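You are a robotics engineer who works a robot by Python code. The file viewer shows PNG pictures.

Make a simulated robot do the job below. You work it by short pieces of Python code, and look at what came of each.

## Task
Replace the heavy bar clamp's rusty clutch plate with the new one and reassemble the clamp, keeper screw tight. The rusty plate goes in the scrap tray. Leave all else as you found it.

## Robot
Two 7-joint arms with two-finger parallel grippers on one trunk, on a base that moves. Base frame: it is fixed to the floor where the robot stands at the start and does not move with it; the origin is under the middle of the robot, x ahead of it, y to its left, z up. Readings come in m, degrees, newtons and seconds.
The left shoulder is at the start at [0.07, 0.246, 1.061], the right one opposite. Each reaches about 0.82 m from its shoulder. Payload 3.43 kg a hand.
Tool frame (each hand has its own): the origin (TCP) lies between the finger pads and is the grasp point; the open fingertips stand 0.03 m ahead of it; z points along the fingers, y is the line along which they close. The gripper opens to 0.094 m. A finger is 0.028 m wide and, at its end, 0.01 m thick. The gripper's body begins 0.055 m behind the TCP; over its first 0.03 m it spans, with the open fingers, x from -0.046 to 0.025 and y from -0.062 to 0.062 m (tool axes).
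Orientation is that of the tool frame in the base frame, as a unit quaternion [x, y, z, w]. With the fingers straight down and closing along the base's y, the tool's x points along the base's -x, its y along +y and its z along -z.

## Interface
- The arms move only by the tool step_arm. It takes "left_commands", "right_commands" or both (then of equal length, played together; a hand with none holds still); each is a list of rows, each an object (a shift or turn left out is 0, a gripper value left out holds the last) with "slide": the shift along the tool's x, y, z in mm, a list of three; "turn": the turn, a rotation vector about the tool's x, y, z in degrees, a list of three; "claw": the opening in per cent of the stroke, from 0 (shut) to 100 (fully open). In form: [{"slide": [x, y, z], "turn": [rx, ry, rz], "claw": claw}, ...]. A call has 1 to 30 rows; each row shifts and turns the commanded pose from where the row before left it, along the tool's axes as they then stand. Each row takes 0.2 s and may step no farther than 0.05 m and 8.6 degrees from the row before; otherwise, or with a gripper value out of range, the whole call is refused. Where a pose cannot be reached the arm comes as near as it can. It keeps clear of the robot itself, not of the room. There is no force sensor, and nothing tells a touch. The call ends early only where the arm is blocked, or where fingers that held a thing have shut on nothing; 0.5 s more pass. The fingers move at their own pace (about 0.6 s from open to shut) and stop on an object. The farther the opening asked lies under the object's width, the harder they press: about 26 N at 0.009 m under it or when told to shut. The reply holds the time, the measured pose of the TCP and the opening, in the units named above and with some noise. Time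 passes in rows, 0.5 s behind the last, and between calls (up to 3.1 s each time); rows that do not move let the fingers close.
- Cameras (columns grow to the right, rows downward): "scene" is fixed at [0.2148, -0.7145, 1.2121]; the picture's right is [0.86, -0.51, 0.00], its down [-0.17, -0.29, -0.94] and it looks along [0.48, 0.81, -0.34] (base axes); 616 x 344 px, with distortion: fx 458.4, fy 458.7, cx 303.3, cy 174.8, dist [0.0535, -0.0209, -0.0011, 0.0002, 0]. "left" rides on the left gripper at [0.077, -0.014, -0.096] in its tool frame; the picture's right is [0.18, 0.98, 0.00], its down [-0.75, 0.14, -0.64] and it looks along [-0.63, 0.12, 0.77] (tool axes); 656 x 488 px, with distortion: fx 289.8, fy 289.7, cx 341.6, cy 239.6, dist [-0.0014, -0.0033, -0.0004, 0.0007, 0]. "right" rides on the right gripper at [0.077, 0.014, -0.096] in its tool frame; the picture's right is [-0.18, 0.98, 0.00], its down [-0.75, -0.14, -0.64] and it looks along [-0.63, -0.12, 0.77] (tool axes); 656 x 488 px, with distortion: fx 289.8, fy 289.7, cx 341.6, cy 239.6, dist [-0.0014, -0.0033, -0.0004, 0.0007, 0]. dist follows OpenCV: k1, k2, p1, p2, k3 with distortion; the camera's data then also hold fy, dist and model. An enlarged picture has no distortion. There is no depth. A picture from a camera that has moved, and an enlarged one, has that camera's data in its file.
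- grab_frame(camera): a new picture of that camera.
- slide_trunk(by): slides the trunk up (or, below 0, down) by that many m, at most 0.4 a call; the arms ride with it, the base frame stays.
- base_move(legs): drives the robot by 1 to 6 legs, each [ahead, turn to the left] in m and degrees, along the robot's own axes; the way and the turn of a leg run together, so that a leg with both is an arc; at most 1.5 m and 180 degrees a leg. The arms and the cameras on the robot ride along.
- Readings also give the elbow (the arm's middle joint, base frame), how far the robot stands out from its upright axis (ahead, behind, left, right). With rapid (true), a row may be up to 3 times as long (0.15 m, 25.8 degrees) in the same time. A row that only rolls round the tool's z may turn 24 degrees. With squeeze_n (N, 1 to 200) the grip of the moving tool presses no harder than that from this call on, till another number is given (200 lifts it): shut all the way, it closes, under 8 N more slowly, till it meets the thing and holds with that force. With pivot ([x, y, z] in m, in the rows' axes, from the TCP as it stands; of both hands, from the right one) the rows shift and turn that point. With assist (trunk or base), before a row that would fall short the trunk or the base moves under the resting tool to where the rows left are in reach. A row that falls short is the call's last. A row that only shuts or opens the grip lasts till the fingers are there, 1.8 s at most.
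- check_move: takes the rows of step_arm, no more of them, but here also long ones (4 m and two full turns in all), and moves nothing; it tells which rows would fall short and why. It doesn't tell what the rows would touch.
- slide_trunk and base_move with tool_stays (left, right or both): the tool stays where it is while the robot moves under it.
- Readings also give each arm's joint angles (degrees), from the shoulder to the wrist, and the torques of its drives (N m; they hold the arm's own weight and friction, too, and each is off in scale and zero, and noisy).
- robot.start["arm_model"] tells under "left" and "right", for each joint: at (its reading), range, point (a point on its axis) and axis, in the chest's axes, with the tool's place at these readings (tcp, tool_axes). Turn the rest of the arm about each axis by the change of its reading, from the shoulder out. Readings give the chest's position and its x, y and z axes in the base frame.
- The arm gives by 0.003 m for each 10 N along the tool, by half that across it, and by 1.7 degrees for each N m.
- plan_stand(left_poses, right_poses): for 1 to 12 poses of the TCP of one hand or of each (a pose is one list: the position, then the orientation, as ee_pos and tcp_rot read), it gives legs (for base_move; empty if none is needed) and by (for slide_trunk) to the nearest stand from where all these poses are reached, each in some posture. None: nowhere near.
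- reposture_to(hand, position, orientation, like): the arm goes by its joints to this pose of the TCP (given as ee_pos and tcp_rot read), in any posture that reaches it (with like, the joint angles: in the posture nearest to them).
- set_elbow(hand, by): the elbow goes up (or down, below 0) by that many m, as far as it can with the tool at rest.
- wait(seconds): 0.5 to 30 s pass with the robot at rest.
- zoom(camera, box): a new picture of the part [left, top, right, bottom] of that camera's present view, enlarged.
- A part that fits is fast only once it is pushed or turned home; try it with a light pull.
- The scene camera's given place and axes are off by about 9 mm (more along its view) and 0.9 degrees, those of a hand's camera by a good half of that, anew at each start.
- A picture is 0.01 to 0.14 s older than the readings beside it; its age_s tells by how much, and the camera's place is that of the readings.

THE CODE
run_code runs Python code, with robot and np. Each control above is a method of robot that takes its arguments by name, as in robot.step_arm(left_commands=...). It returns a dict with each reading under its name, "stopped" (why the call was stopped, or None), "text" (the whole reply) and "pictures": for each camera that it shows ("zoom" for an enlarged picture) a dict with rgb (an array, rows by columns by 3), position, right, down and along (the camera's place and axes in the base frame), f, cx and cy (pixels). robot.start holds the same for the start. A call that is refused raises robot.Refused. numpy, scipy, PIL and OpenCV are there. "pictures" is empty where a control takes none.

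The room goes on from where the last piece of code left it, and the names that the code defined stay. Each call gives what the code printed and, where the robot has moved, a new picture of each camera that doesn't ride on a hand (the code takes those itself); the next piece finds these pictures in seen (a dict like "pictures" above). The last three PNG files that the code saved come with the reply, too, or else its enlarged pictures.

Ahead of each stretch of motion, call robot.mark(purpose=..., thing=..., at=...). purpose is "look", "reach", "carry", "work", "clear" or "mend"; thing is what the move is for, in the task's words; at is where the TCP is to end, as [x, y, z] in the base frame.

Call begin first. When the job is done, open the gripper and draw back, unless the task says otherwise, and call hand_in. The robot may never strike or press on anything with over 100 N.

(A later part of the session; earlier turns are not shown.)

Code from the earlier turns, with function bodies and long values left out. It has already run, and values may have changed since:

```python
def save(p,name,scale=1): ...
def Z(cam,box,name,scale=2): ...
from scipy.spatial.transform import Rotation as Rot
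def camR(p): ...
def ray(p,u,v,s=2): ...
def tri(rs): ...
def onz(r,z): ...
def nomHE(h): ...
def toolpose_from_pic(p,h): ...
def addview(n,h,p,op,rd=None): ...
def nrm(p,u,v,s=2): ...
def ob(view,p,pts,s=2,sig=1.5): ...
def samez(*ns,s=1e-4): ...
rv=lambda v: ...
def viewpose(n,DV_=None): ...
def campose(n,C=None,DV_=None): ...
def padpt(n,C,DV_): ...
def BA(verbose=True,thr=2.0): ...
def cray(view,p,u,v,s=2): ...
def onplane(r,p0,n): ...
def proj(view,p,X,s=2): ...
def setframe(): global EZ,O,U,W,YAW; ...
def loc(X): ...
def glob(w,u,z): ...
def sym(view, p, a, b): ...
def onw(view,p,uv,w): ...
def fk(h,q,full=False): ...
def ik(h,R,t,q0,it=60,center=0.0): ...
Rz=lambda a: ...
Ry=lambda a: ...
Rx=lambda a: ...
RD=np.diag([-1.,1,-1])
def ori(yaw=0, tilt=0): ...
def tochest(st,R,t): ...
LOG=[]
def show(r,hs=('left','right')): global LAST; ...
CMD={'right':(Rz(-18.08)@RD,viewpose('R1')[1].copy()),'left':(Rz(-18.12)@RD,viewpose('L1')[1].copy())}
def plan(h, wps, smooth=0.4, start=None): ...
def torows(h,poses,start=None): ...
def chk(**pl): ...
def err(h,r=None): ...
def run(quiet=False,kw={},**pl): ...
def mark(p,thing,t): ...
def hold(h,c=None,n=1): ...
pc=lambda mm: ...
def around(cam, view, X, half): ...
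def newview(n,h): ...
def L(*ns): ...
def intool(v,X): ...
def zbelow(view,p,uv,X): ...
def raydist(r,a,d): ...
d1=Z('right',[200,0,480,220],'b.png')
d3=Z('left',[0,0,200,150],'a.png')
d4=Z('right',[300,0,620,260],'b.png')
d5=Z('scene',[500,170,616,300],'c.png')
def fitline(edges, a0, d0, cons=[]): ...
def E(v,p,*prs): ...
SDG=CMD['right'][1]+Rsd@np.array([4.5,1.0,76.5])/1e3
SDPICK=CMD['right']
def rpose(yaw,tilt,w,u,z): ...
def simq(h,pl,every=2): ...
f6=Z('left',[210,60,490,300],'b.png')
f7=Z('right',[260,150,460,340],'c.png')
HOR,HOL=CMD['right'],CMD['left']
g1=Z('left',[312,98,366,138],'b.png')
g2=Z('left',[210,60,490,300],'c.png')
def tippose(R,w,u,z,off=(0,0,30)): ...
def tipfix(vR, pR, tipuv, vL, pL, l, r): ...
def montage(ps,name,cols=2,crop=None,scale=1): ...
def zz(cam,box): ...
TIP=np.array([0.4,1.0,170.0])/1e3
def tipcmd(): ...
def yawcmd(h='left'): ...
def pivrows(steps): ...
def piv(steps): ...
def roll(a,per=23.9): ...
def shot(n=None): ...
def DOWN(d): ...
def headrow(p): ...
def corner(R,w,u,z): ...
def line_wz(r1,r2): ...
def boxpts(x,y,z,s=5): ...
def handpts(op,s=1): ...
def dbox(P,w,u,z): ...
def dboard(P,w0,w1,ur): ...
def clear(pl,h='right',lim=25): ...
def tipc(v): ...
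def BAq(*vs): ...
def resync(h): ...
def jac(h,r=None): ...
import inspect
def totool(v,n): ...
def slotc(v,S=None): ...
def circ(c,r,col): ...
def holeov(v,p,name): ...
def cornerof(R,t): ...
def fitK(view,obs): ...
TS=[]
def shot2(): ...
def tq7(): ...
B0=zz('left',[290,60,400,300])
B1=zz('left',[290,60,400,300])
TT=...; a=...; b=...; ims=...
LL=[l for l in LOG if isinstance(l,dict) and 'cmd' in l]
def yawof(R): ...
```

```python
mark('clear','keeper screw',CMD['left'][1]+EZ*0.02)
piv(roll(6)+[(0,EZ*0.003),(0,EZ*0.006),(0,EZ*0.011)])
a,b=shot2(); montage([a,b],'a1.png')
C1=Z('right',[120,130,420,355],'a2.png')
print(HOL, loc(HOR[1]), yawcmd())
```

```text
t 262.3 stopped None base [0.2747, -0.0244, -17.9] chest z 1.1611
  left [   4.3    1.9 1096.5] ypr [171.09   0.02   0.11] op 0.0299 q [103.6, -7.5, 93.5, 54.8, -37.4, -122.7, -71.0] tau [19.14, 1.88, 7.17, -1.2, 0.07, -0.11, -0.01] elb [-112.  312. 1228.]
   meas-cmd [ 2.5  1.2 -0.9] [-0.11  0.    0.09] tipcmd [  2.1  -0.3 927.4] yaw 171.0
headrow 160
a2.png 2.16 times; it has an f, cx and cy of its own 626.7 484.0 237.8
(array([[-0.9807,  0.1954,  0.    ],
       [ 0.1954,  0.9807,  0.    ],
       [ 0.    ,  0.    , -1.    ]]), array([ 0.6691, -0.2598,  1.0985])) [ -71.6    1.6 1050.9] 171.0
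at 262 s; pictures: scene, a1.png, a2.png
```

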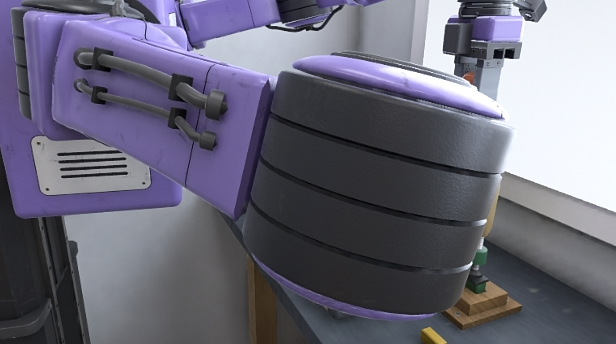

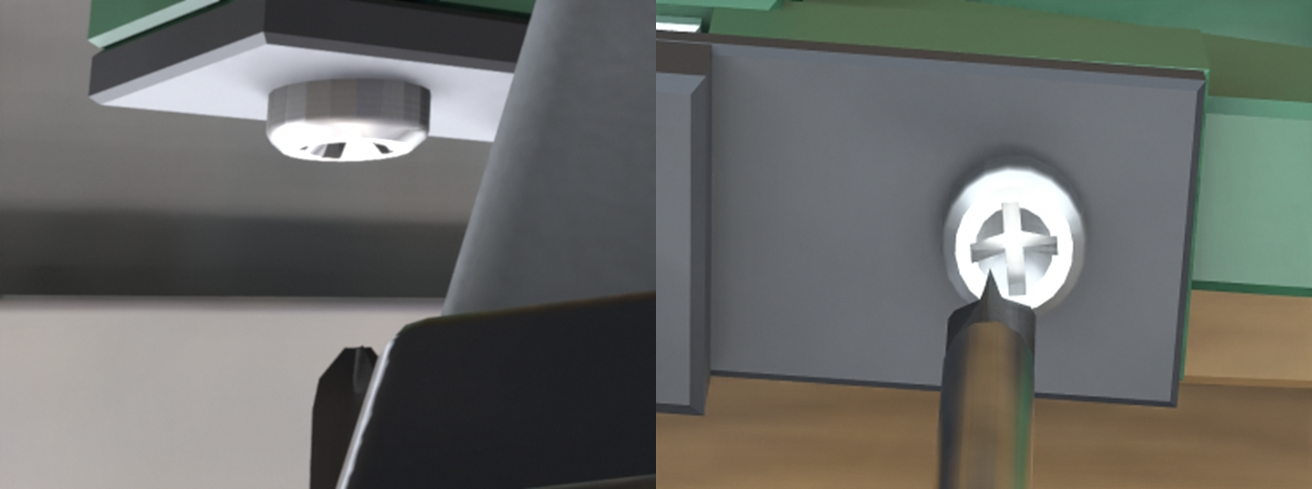

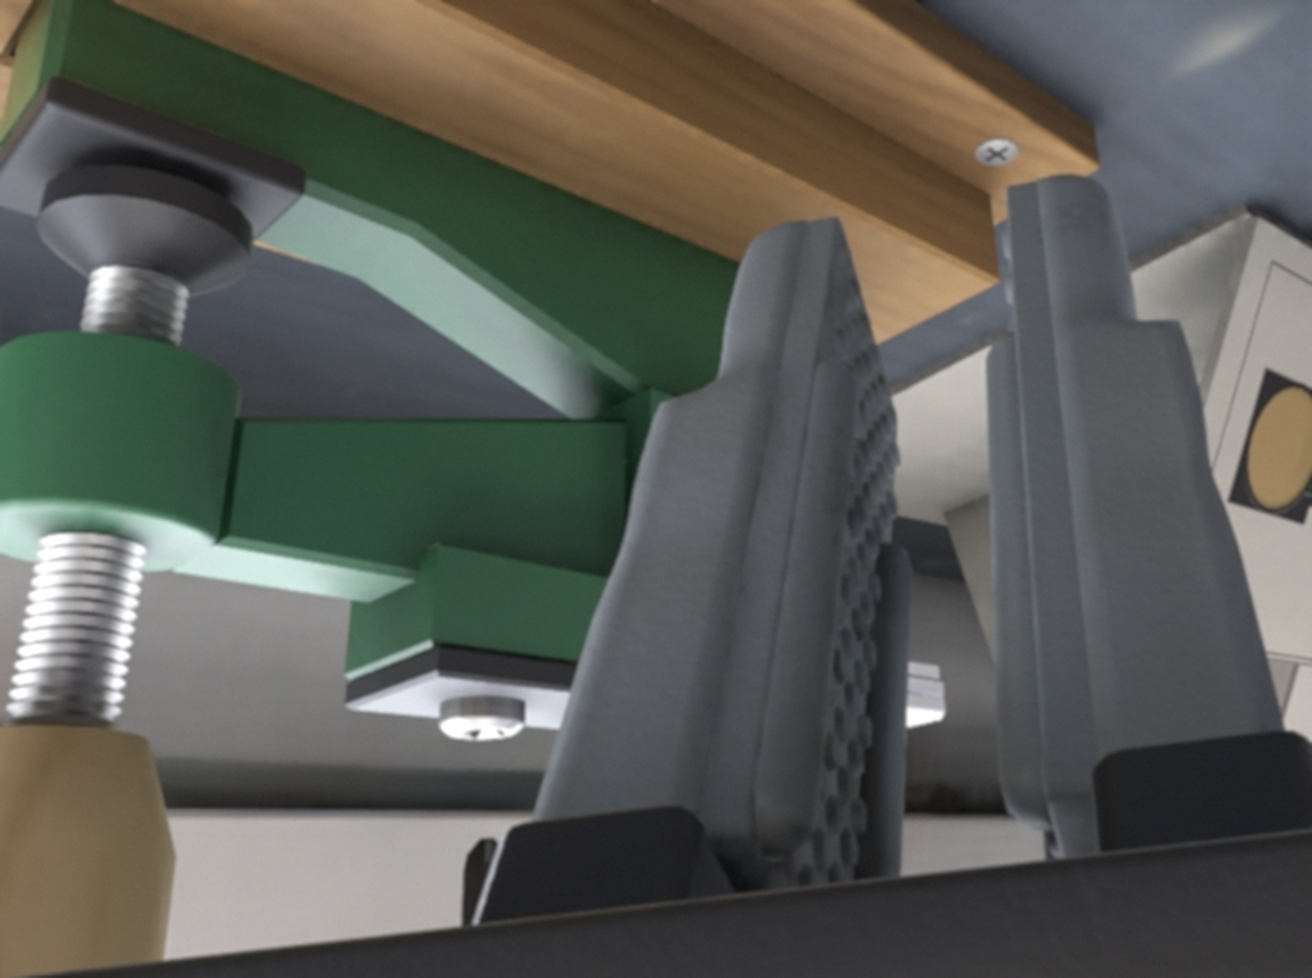

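```python
names=[n for n in ('e5','e6','e7','e8','e9','f0','f6','f7','f8','g0','g1','g2','h1','h2','d1','d2','d3','d4','d5','d6') if isinstance(globals().get(n),dict) and 'rgb' in globals()[n]]
for n in names:
    p=globals()[n]; print(n,p['rgb'].shape,p['f'],p['cx'],p['cy'],loc(np.array(p['position'])).round(0))
montage([globals()[n] for n in names],'a1.png',cols=3)
HOR2=(HOR[0],HOR[1]+(1.2*W-0.6*EZ)/1000)
HPRE=(HOR2[0],HOR2[1]-HOR2[0][:,2]*0.05)
plr=plan('right',[(ori(68,52),glob(-98,-40,975),110,pc(48)),(*HPRE,100)])
pll=plan('left',[(ori(-128),glob(-14,2,1103),60,None,42),(ori(-66),glob(-42,10,1103),60,None,42),(*HOL,60,None,42)])
print(len(plr),len(pll)); clear(plr)
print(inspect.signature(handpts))
chk(right=plr,left=pll); simq('right',plr,3); simq('left',pll,4)
```

```text
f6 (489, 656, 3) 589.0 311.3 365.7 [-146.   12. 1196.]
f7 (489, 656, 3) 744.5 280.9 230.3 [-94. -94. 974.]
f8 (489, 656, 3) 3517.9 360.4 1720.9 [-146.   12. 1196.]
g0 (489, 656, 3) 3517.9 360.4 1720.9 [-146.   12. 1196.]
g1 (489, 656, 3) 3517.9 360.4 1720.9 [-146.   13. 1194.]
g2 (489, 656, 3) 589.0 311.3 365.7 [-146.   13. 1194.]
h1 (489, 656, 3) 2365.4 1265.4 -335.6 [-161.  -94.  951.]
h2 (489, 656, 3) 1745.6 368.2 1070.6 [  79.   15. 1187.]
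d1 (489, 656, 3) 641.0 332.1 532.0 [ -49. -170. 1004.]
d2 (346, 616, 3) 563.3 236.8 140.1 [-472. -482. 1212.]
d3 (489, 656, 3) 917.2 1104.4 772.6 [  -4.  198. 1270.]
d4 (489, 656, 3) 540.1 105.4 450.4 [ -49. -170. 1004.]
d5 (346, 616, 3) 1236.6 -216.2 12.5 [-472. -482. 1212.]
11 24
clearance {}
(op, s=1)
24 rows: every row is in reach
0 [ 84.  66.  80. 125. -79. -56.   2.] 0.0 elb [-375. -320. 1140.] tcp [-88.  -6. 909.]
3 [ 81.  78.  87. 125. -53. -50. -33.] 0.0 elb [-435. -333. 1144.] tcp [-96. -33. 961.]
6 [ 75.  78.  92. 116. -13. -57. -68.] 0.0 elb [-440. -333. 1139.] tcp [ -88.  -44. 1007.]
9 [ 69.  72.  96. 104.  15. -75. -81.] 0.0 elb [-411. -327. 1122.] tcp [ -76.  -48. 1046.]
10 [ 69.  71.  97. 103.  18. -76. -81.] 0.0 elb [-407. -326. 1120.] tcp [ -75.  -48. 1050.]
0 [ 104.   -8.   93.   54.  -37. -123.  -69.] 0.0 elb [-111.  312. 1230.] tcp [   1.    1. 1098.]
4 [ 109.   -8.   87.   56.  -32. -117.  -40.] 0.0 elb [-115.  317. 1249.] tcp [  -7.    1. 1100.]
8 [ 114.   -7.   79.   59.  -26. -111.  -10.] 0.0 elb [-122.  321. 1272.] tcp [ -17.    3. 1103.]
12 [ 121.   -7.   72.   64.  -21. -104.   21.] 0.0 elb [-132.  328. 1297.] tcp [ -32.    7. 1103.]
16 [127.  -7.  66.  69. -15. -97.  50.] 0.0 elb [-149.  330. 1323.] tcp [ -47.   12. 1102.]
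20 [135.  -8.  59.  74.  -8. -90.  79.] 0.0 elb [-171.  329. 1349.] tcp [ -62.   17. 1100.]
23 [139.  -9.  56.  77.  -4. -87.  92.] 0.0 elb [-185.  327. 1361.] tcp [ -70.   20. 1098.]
at 262 s; pictures: scene
```

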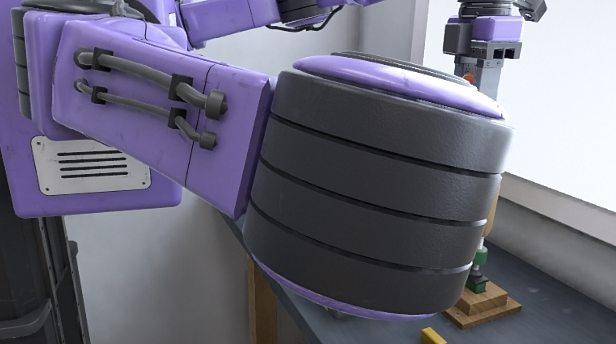

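```python
for i in range(5,15):
    l=LL[i]; print(i, loc(np.array(l['right_elbow'])).round(0), l['right_joint angles'], loc(np.array(l['right_ee_pos'])).round(1), loc(np.array(l['left_ee_pos'])).round(1), l['right_opening'], l['left_opening'])
montage([f6,f7,g1,g2],'b1.png',cols=2)
montage([d1,d3,d4,d5],'b2.png',cols=2)
hp=handpts(0.048); print(type(hp), {k:np.array(v).shape for k,v in hp.items()} if isinstance(hp,dict) else np.array(hp).shape)
if isinstance(hp,dict):
    for k,v in hp.items(): print(k,np.min(v,0),np.max(v,0))
```

```text
5 [-347. -310. 1126.] [80.5, 59.1, 77.1, 115.4, -78.3, -87.2, -17.6] [-109.4  -94.8  832.3] [  74.8  196.5 1174.4] 0.0303 0.094
6 [-285. -276. 1160.] [91.2, 46.0, 78.6, 83.6, -61.1, -91.5, 33.2] [  32.7 -157.1  909.8] [  74.8  196.5 1174.5] 0.0461 0.094
7 [-280. -264. 1128.] [83.8, 42.9, 76.5, 79.1, -68.2, -81.4, 28.9] [  32.7 -153.7  831. ] [  74.8  196.5 1174.5] 0.0461 0.094
8 [-280. -264. 1128.] [83.8, 42.9, 76.5, 79.0, -68.2, -81.4, 28.7] [  33.1 -154.1  831. ] [  74.8  196.5 1174.5] 0.0278 0.094
9 [-387. -322. 1114.] [69.5, 67.1, 95.9, 107.4, 13.6, -66.3, -84.1] [ -70.4    1.3 1050.4] [ -68.2   20.8 1190.2] 0.0278 0.0563
10 [-387. -322. 1114.] [69.5, 67.1, 95.8, 107.4, 13.6, -66.2, -84.0] [ -70.2    1.3 1050.4] [ -68.4   19.5 1099.5] 0.0278 0.0563
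11 [-387. -322. 1114.] [69.5, 67.1, 95.8, 107.4, 13.6, -66.2, -84.1] [ -70.2    1.  1050.1] [ -68.6   19.3 1099.1] 0.0278 0.0302
12 [-387. -322. 1114.] [69.5, 67.1, 95.8, 107.4, 13.6, -66.2, -84.2] [ -70.7   -0.7 1050.3] [ -68.4   21.  1099. ] 0.0477 0.0304
13 [-366. -319. 1151.] [88.1, 63.7, 75.4, 125.5, -81.4, -55.3, 5.8] [-88.3  -3.4 904.6] [   3.5    1.7 1091. ] 0.0477 0.0304
14 [-366. -319. 1151.] [88.1, 63.7, 75.4, 125.4, -81.3, -55.3, 5.7] [-88.3  -3.6 904.4] [   3.6    1.5 1090.6] 0.0168 0.0304
<class 'dict'> {'tips': (1196, 3), 'fing': (1304, 3), 'body': (2688, 3), 'box': (234, 3), 'cam': (350, 3), 'flange': (756, 3), 'wrist': (600, 3)}
tips [-14.    -11.024   5.   ] [14.    11.024 30.   ]
fing [-14.    -16.024 -55.   ] [14.    16.024  5.   ]
body [ -24.  -52. -108.] [ 23.  52. -55.]
box [ -46.  -18. -108.] [-24.  18. -66.]
cam [  23.   -7. -142.] [ 97.  27. -95.]
flange [ -34.  -34. -150.] [  34.   34. -108.]
wrist [ -61.7287  -61.8555 -251.7616] [  61.965    61.9268 -128.159 ]
at 262 s; pictures: b1.png, b2.png
```

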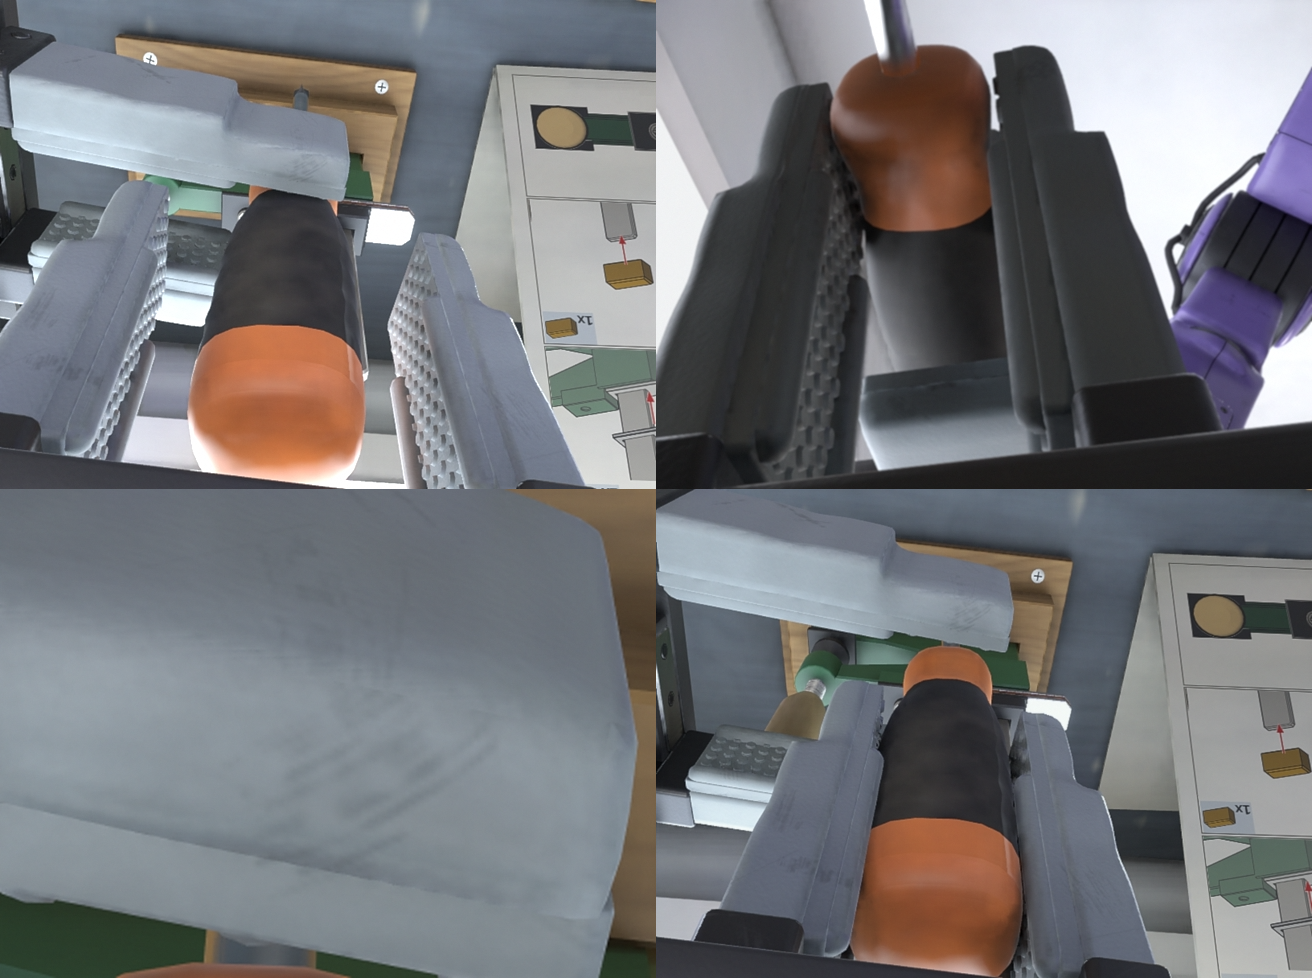

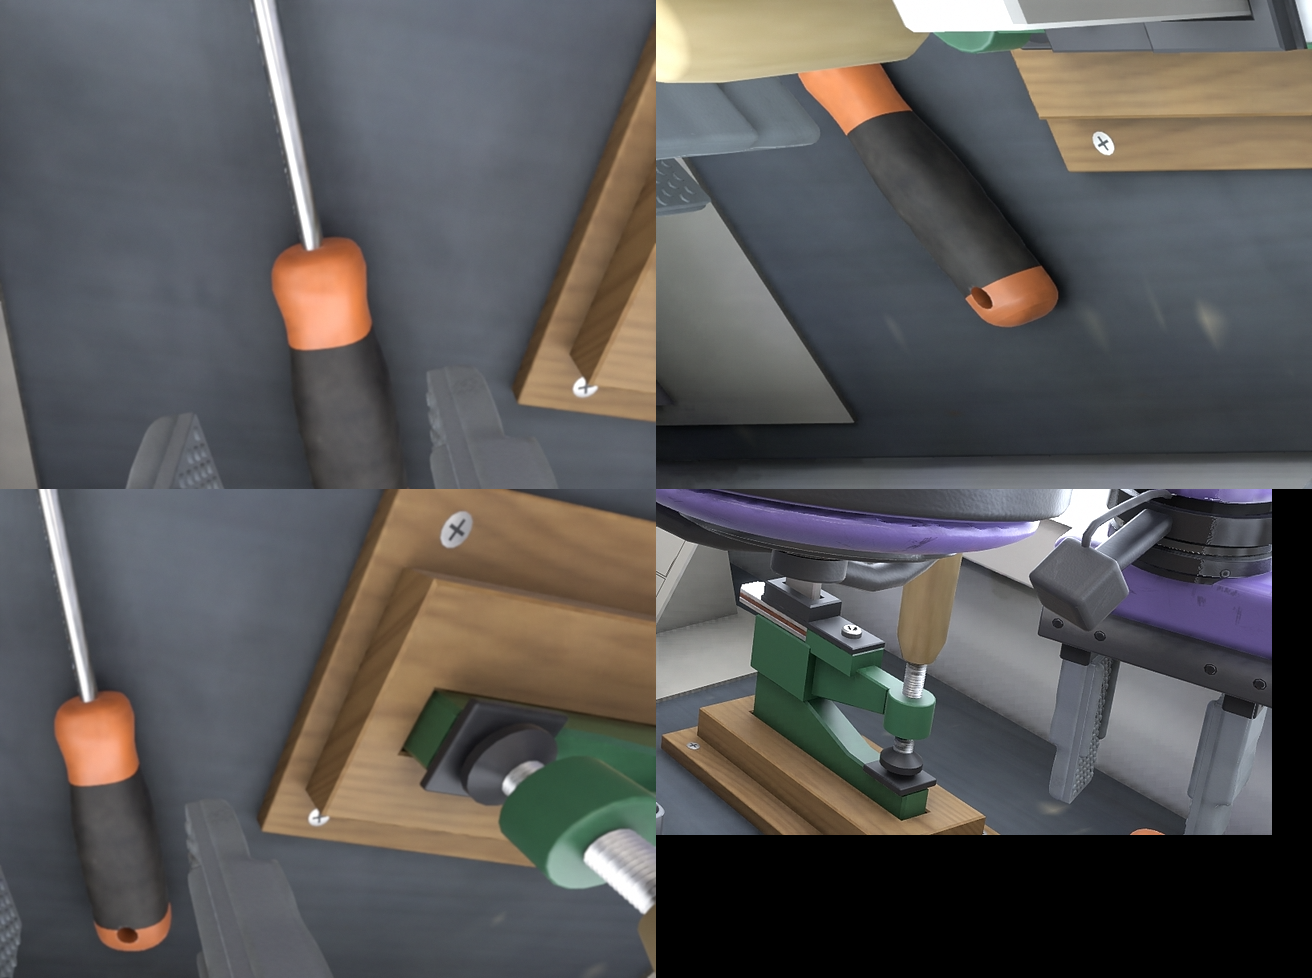

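```python
HOR2=(HOR[0],glob(-70.6,1.9,1048.6))
HPRE=(HOR2[0],HOR2[1]-HOR2[0][:,2]*0.048)
def gap(plr,pll):
    out=[]
    for i in range(max(len(plr),len(pll))):
        R,t,c=plr[min(i,len(plr)-1)]; Rl,tl,cl=pll[min(i,len(pll)-1)]
        P=np.vstack([np.array(v) for v in handpts(c*0.94).values()])/1000@R.T+t
        Q=(P-tl)@Rl*1000
        rad=np.where(Q[:,2]<65,16,3.2); dz=np.maximum(0,np.maximum(Q[:,2]-170,-50-Q[:,2]))
        d=np.hypot(np.maximum(np.hypot(Q[:,0],Q[:,1])-rad,0),dz).min()
        from scipy.spatial import cKDTree
        PL=np.vstack([np.array(v) for v in handpts(30,-1).values()])
        d2=cKDTree(PL).query(Q[::3])[0].min()
        out.append((round(d),round(d2)))
    print(out)
for mid in [(ori(74,45),glob(-78,-38,985)),(ori(78,50),glob(-72,-35,1000))]:
    plr=plan('right',[(*mid,100,pc(48)),(*HPRE,70)])
    print(len(plr)); clear(plr); simq('right',plr,2); gap(plr,pll)
```

```text
13
clearance {}
0 [ 84.  65.  80. 125. -79. -57.   3.] 0.0 elb [-372. -319. 1140.] tcp [-86.  -5. 909.]
2 [ 85.  69.  84. 123. -66. -57. -14.] 0.0 elb [-391. -325. 1145.] tcp [-83. -18. 938.]
4 [ 84.  72.  88. 120. -49. -60. -31.] 0.0 elb [-405. -328. 1148.] tcp [-80. -32. 972.]
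6 [ 81.  74.  92. 116. -31. -61. -48.] 0.0 elb [-416. -330. 1144.] tcp [-77. -40. 997.]
8 [ 75.  74.  95. 111. -11. -64. -65.] 0.0 elb [-419. -330. 1135.] tcp [ -76.  -42. 1018.]
10 [ 69.  72.  98. 106.   8. -71. -77.] 0.0 elb [-413. -328. 1123.] tcp [ -75.  -45. 1038.]
12 [ 67.  71.  99. 103.  17. -76. -81.] 0.0 elb [-407. -326. 1116.] tcp [ -75.  -46. 1048.]
[(58, 75), (52, 73), (43, 69), (37, 66), (32, 63), (29, 62), (27, 66), (25, 64), (24, 55), (23, 41), (10, 28), (10, 19), (11, 15), (11, 14), (12, 14), (13, 14), (14, 14), (15, 14), (17, 14), (19, 14), (22, 14), (25, 15), (27, 15), (27, 15)]
13
clearance {('handle', 'fing'): (24.1, 7)}
0 [ 84.  65.  80. 125. -79. -57.   3.] 0.0 elb [-371. -319. 1140.] tcp [-86.  -5. 909.]
2 [ 84.  69.  84. 123. -64. -56. -15.] 0.0 elb [-389. -324. 1144.] tcp [-82. -15. 939.]
4 [ 83.  71.  88. 119. -47. -60. -33.] 0.0 elb [-400. -327. 1146.] tcp [-76. -26. 973.]
6 [ 81.  72.  92. 114. -30. -64. -48.] 0.0 elb [-406. -328. 1143.] tcp [ -72.  -36. 1003.]
8 [ 75.  73.  96. 110. -11. -66. -64.] 0.0 elb [-413. -329. 1134.] tcp [ -73.  -40. 1022.]
10 [ 69.  72.  99. 106.   8. -72. -77.] 0.0 elb [-411. -327. 1122.] tcp [ -74.  -44. 1039.]
12 [ 66.  71. 100. 103.  16. -76. -81.] 0.0 elb [-408. -326. 1115.] tcp [ -75.  -46. 1048.]
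[(58, 75), (51, 72), (42, 67), (35, 63), (29, 58), (24, 54), (21, 56), (20, 56), (20, 50), (14, 38), (8, 26), (10, 18), (11, 15), (11, 14), (12, 14), (13, 14), (14, 14), (15, 14), (17, 14), (19, 14), (22, 14), (25, 15), (27, 15), (27, 15)]
at 262 s; pictures: none, as the robot has not moved
```

```python
pll=plan('left',[(ori(-128),glob(-17,7,1104),60,None,42),(ori(-66),glob(-44,20,1104),60,None,42),(*HOL,60,None,42)])
plr=plan('right',[(ori(74,45),glob(-78,-38,985),70,pc(48)),(*HPRE,50)])
print(len(plr),len(pll)); gap(plr,pll); clear(plr); clear(pll,'left')
mark('carry','screwdriver',HOL[1])
r=run(right=plr,left=pll)
newview('R62','right'); newview('L8','left')
D1=Z('right',[232,150,487,340],'a1.png')
D2=Z('left',[120,40,480,308],'a2.png')
```

```text
15 24
[(58, 75), (53, 74), (47, 71), (38, 70), (34, 67), (31, 64), (29, 65), (27, 70), (26, 73), (26, 66), (26, 55), (27, 42), (17, 30), (20, 24), (21, 22), (22, 22), (22, 20), (22, 19), (23, 18), (24, 17), (25, 16), (26, 16), (27, 15), (27, 15)]
clearance {}
clearance {}
t 267.5 stopped None base [0.2747, -0.0244, -17.9] chest z 1.1616
  right [ -75.7  -47.4 1049.4] ypr [-89.47 -89.66 174.26] op 0.0485 q [65.2, 70.7, 100.8, 103.5, 15.7, -75.7, -80.4] tau [13.05, 3.9, 8.82, 2.14, 0.98, 0.21, 0.02] elb [-408. -327. 1116.]
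  left [ -70.3   20.5 1098.6] ypr [-5.33 -0.25 -0.2 ] op 0.03 q [138.6, -8.7, 56.1, 77.9, -5.7, -86.2, 92.6] tau [15.03, 7.51, 4.18, -6.52, 0.1, 0.05, 0.05] elb [-180.  327. 1364.]
   meas-cmd right [-0.9 -1.4  1.1] [-0.05  0.04 -0.21] cmd [ -74.8  -45.9 1048.3]
   meas-cmd left [-0.3  0.5  0.1] [-0.23 -0.23 -0.33] cmd [ -70.    20.  1098.5]
   pic-cmd R62 [ 0.2 -1.   3.9] [-0.21  0.02 -0.09]
   pic-cmd L8 [ 0.4 -0.1 -0.2] [-0.08 -0.2  -0.3 ]
a1.png 2.57 times; it has an f, cx and cy of its own 744.5 282.2 230.3
a2.png 1.81 times; it has an f, cx and cy of its own 525.7 404.7 364.0
at 268 s; pictures: scene, a1.png, a2.png
```

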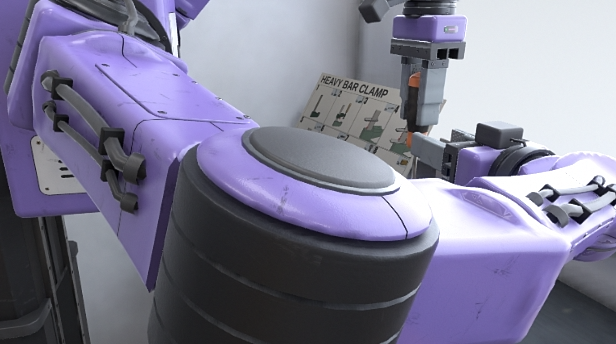

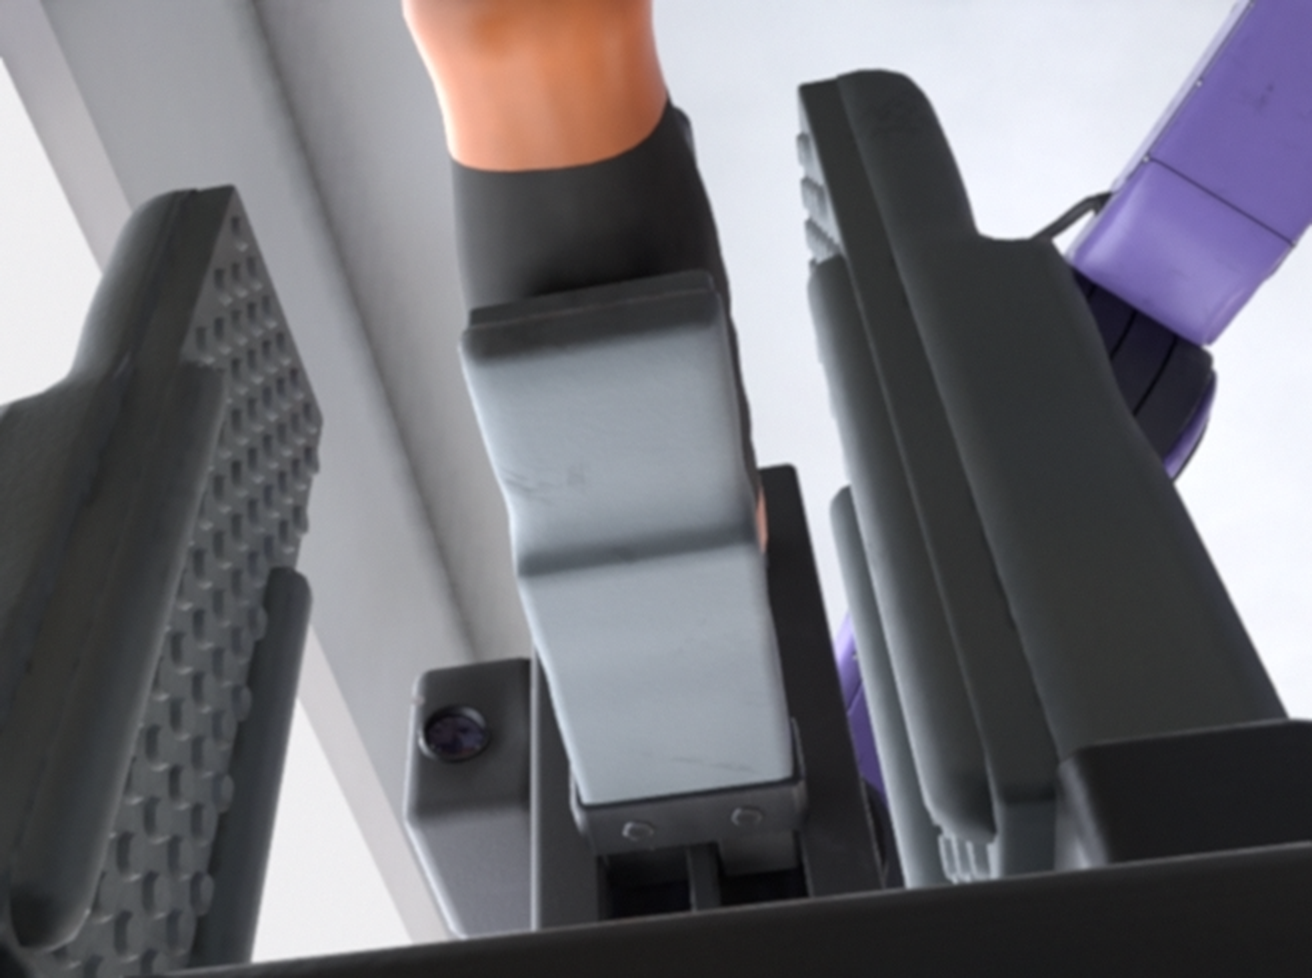

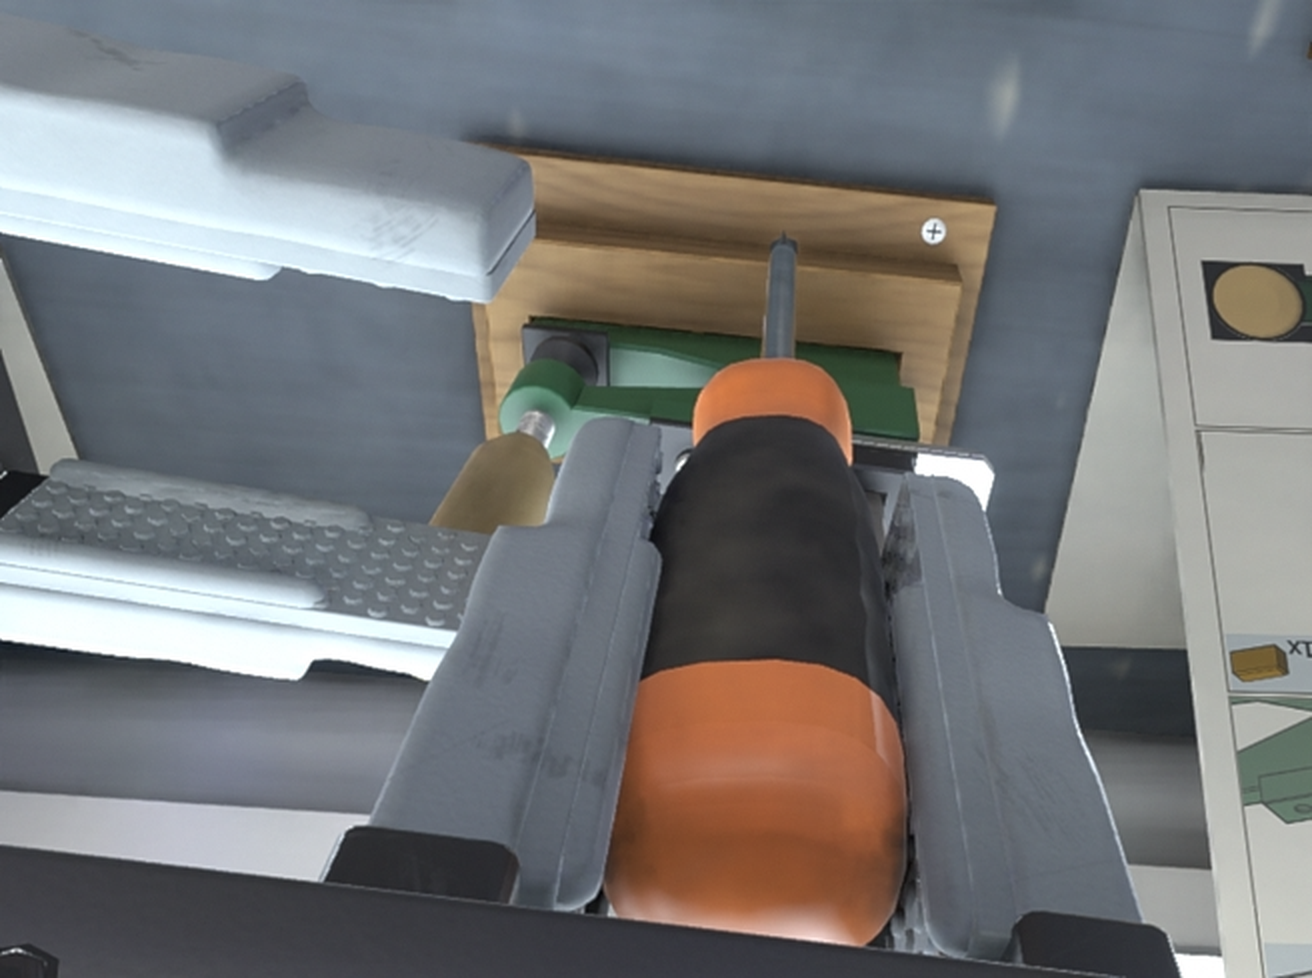

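```python
HOR2=(HOR[0],glob(-71.2,2.2,1048.4))
mark('reach','screwdriver',HOR2[1])
r=run(right=plan('right',[(*HOR2,60)]))
newview('R63','right'); newview('L9','left')
D3=Z('right',[232,150,487,340],'a1.png')
D4=Z('left',[188,60,511,300],'a2.png')
save(g2,'a3.png',2)
```

```text
t 269.3 stopped None base [0.2747, -0.0244, -17.9] chest z 1.1616
  right [ -69.4    2.3 1049.4] ypr [-78.19 -89.71 162.93] op 0.0485 q [66.0, 66.7, 99.4, 107.3, 11.8, -66.2, -83.2] tau [13.96, 2.69, 8.6, 2.52, 0.83, 0.23, -0.04] elb [-390. -319. 1110.]
   meas-cmd right [1.8 0.1 1. ] [-0.11  0.1  -0.26] cmd [ -71.2    2.2 1048.4]
   pic-cmd R63 [ 0.8 -1.2  0.9] [-0.16  0.06 -0.14]
   pic-cmd L9 [ 0.4 -0.  -0.5] [-0.06 -0.18 -0.35]
a1.png 2.57 times; it has an f, cx and cy of its own 744.5 282.2 230.3
a2.png 2.03 times; it has an f, cx and cy of its own 587.4 312.4 365.4
at 269 s; pictures: scene, a1.png, a2.png, a3.png
```

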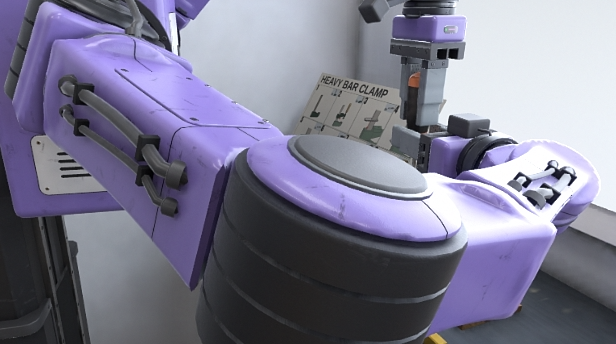

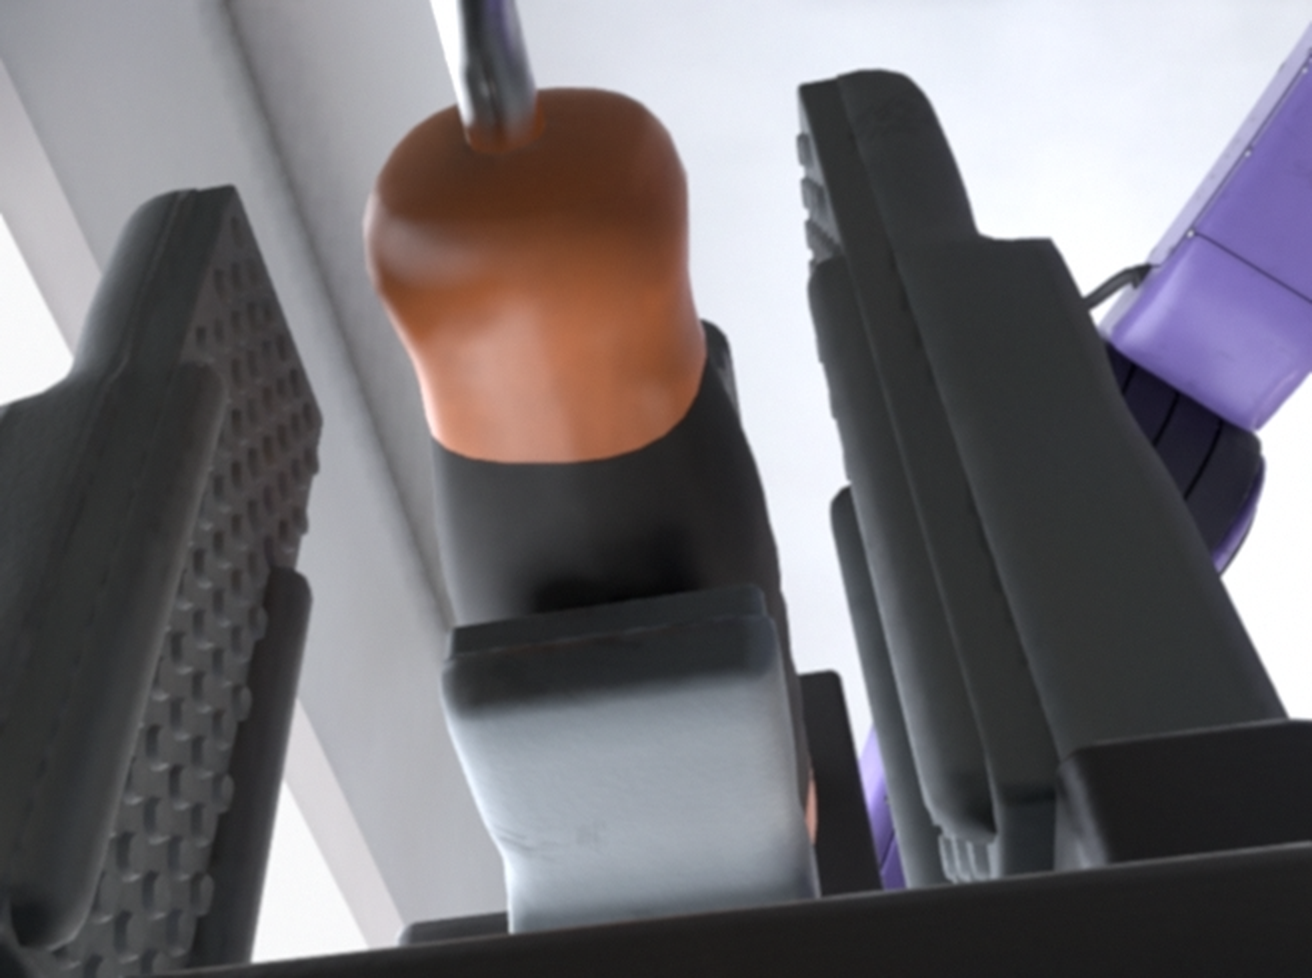

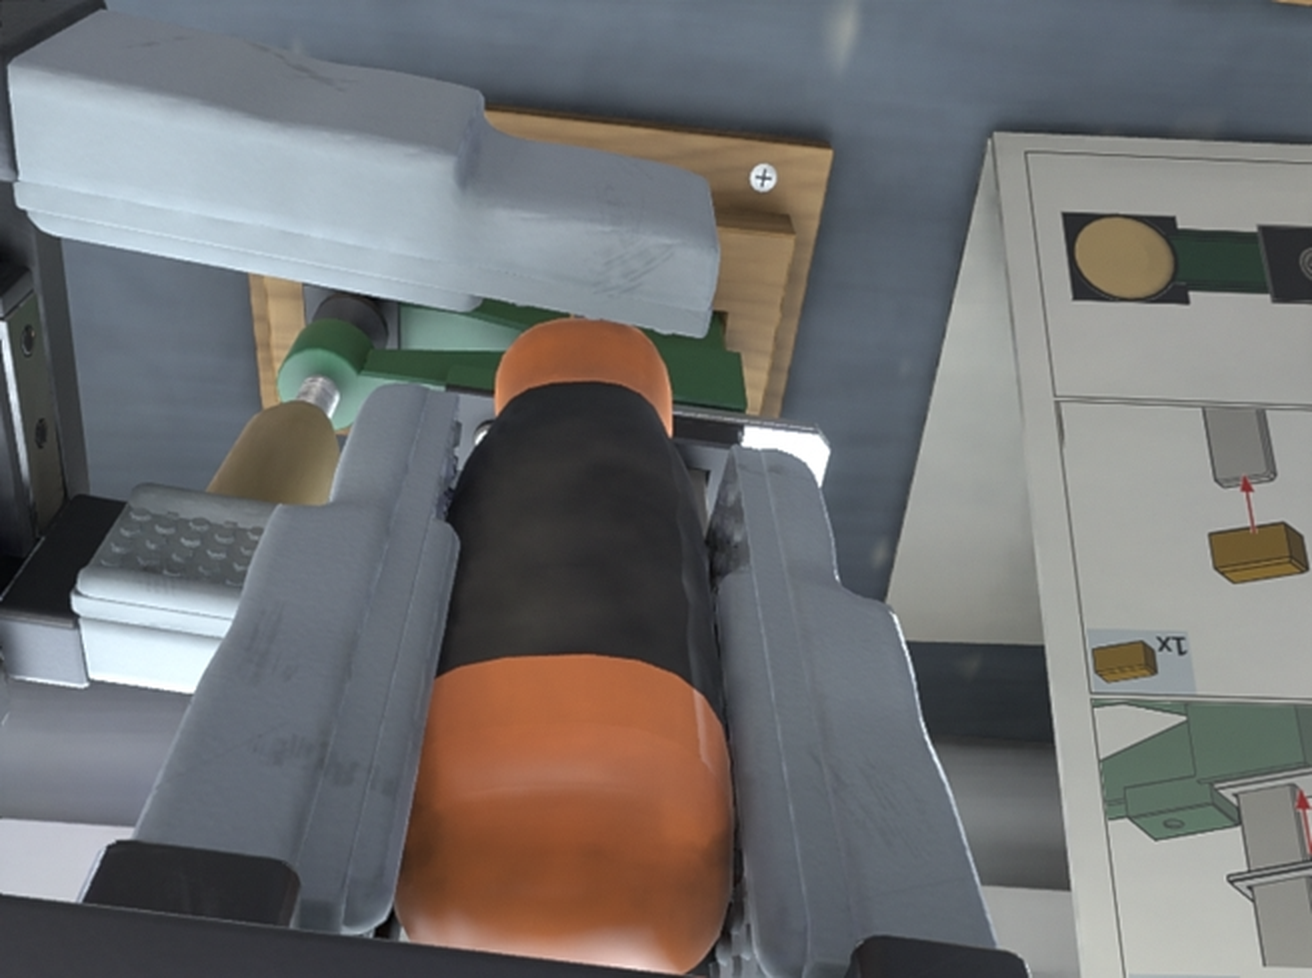

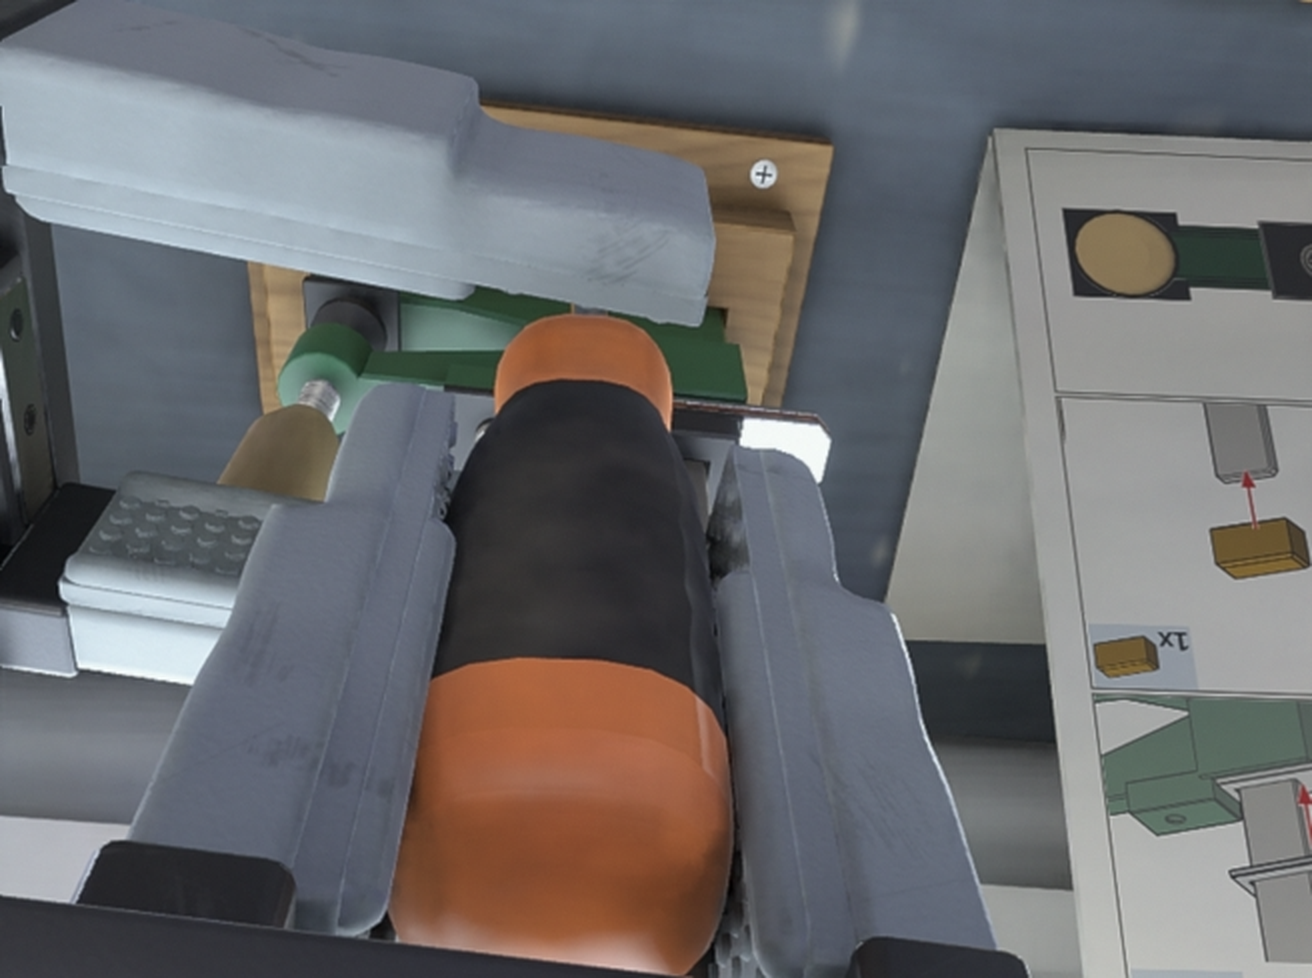

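```python
r=run(right=hold('right',0,1),kw=dict(squeeze_n=200))
op=LOG[-1]['right_opening']; print(op)
assert 0.026<op<0.030
mark('clear','screwdriver',glob(-70,20,1190))
r=run(left=hold('left',pc(56),1))
D5=Z('right',[232,150,487,340],'a1.png')
D6=Z('left',[188,60,511,300],'a2.png')
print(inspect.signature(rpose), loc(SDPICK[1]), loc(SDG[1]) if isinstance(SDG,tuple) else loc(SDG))
SDP=(SDPICK[0],glob(32.6,-154.0,832.5))
wr=[(*rpose(62,65,-65,-80,1050),130),(*rpose(30,30,-10,-150,985),150),(SDP[0],SDP[1]+EZ*0.05,140),(*SDP,50)]
plr=plan('right',wr); print(len(plr)); clear(plr); simq('right',plr,3)
# screwdriver tip and butt along the path
Rr,tr=CMD['right'][:2]; Rl,tl=CMD['left'][:2]
tipR=Rr.T@(tl+Rl@TIP-tr); butR=Rr.T@(tl+Rl@np.array([0,0,-0.042])-tr); print(tipR,butR)
for R,t,c in plr[::2]: print(loc(t+R@tipR).round(0),loc(t+R@butR).round(0))
```

```text
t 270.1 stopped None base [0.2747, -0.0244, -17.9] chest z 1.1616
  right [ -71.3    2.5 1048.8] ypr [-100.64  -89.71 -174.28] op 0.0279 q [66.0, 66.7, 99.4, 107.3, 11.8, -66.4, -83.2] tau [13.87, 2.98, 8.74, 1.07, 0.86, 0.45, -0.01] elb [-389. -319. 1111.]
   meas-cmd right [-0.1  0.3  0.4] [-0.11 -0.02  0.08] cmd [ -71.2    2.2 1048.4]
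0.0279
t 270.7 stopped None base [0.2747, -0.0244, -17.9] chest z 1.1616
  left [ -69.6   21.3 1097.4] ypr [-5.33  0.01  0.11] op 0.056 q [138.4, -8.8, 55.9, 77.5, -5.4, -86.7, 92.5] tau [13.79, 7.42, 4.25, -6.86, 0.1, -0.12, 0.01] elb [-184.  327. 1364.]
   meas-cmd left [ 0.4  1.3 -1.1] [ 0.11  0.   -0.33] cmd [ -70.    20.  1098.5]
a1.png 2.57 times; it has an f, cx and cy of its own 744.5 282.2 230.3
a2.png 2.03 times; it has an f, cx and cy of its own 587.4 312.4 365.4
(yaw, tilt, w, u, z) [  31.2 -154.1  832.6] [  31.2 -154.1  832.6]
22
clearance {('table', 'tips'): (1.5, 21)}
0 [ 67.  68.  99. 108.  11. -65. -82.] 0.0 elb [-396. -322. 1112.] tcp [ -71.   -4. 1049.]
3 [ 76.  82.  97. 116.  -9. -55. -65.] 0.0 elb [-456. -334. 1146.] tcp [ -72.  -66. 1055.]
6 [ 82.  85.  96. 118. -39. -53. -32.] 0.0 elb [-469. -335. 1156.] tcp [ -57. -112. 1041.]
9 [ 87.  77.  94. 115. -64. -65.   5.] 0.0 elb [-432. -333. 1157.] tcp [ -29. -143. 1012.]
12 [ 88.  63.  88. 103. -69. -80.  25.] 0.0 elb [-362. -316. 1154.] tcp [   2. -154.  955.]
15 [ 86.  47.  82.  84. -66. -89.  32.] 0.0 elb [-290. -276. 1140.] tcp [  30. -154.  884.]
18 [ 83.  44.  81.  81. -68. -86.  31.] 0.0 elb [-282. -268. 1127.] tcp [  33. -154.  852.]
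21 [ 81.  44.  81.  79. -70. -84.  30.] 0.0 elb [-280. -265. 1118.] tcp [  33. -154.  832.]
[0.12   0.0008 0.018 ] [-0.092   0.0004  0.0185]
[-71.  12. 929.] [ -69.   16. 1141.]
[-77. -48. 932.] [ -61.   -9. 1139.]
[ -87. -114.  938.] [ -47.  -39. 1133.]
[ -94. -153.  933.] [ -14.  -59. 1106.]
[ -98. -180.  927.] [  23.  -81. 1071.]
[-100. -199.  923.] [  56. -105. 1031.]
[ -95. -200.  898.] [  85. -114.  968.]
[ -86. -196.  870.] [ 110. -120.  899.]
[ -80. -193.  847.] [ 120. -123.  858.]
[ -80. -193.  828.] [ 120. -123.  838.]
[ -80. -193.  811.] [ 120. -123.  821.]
at 271 s; pictures: scene, a1.png, a2.png
```

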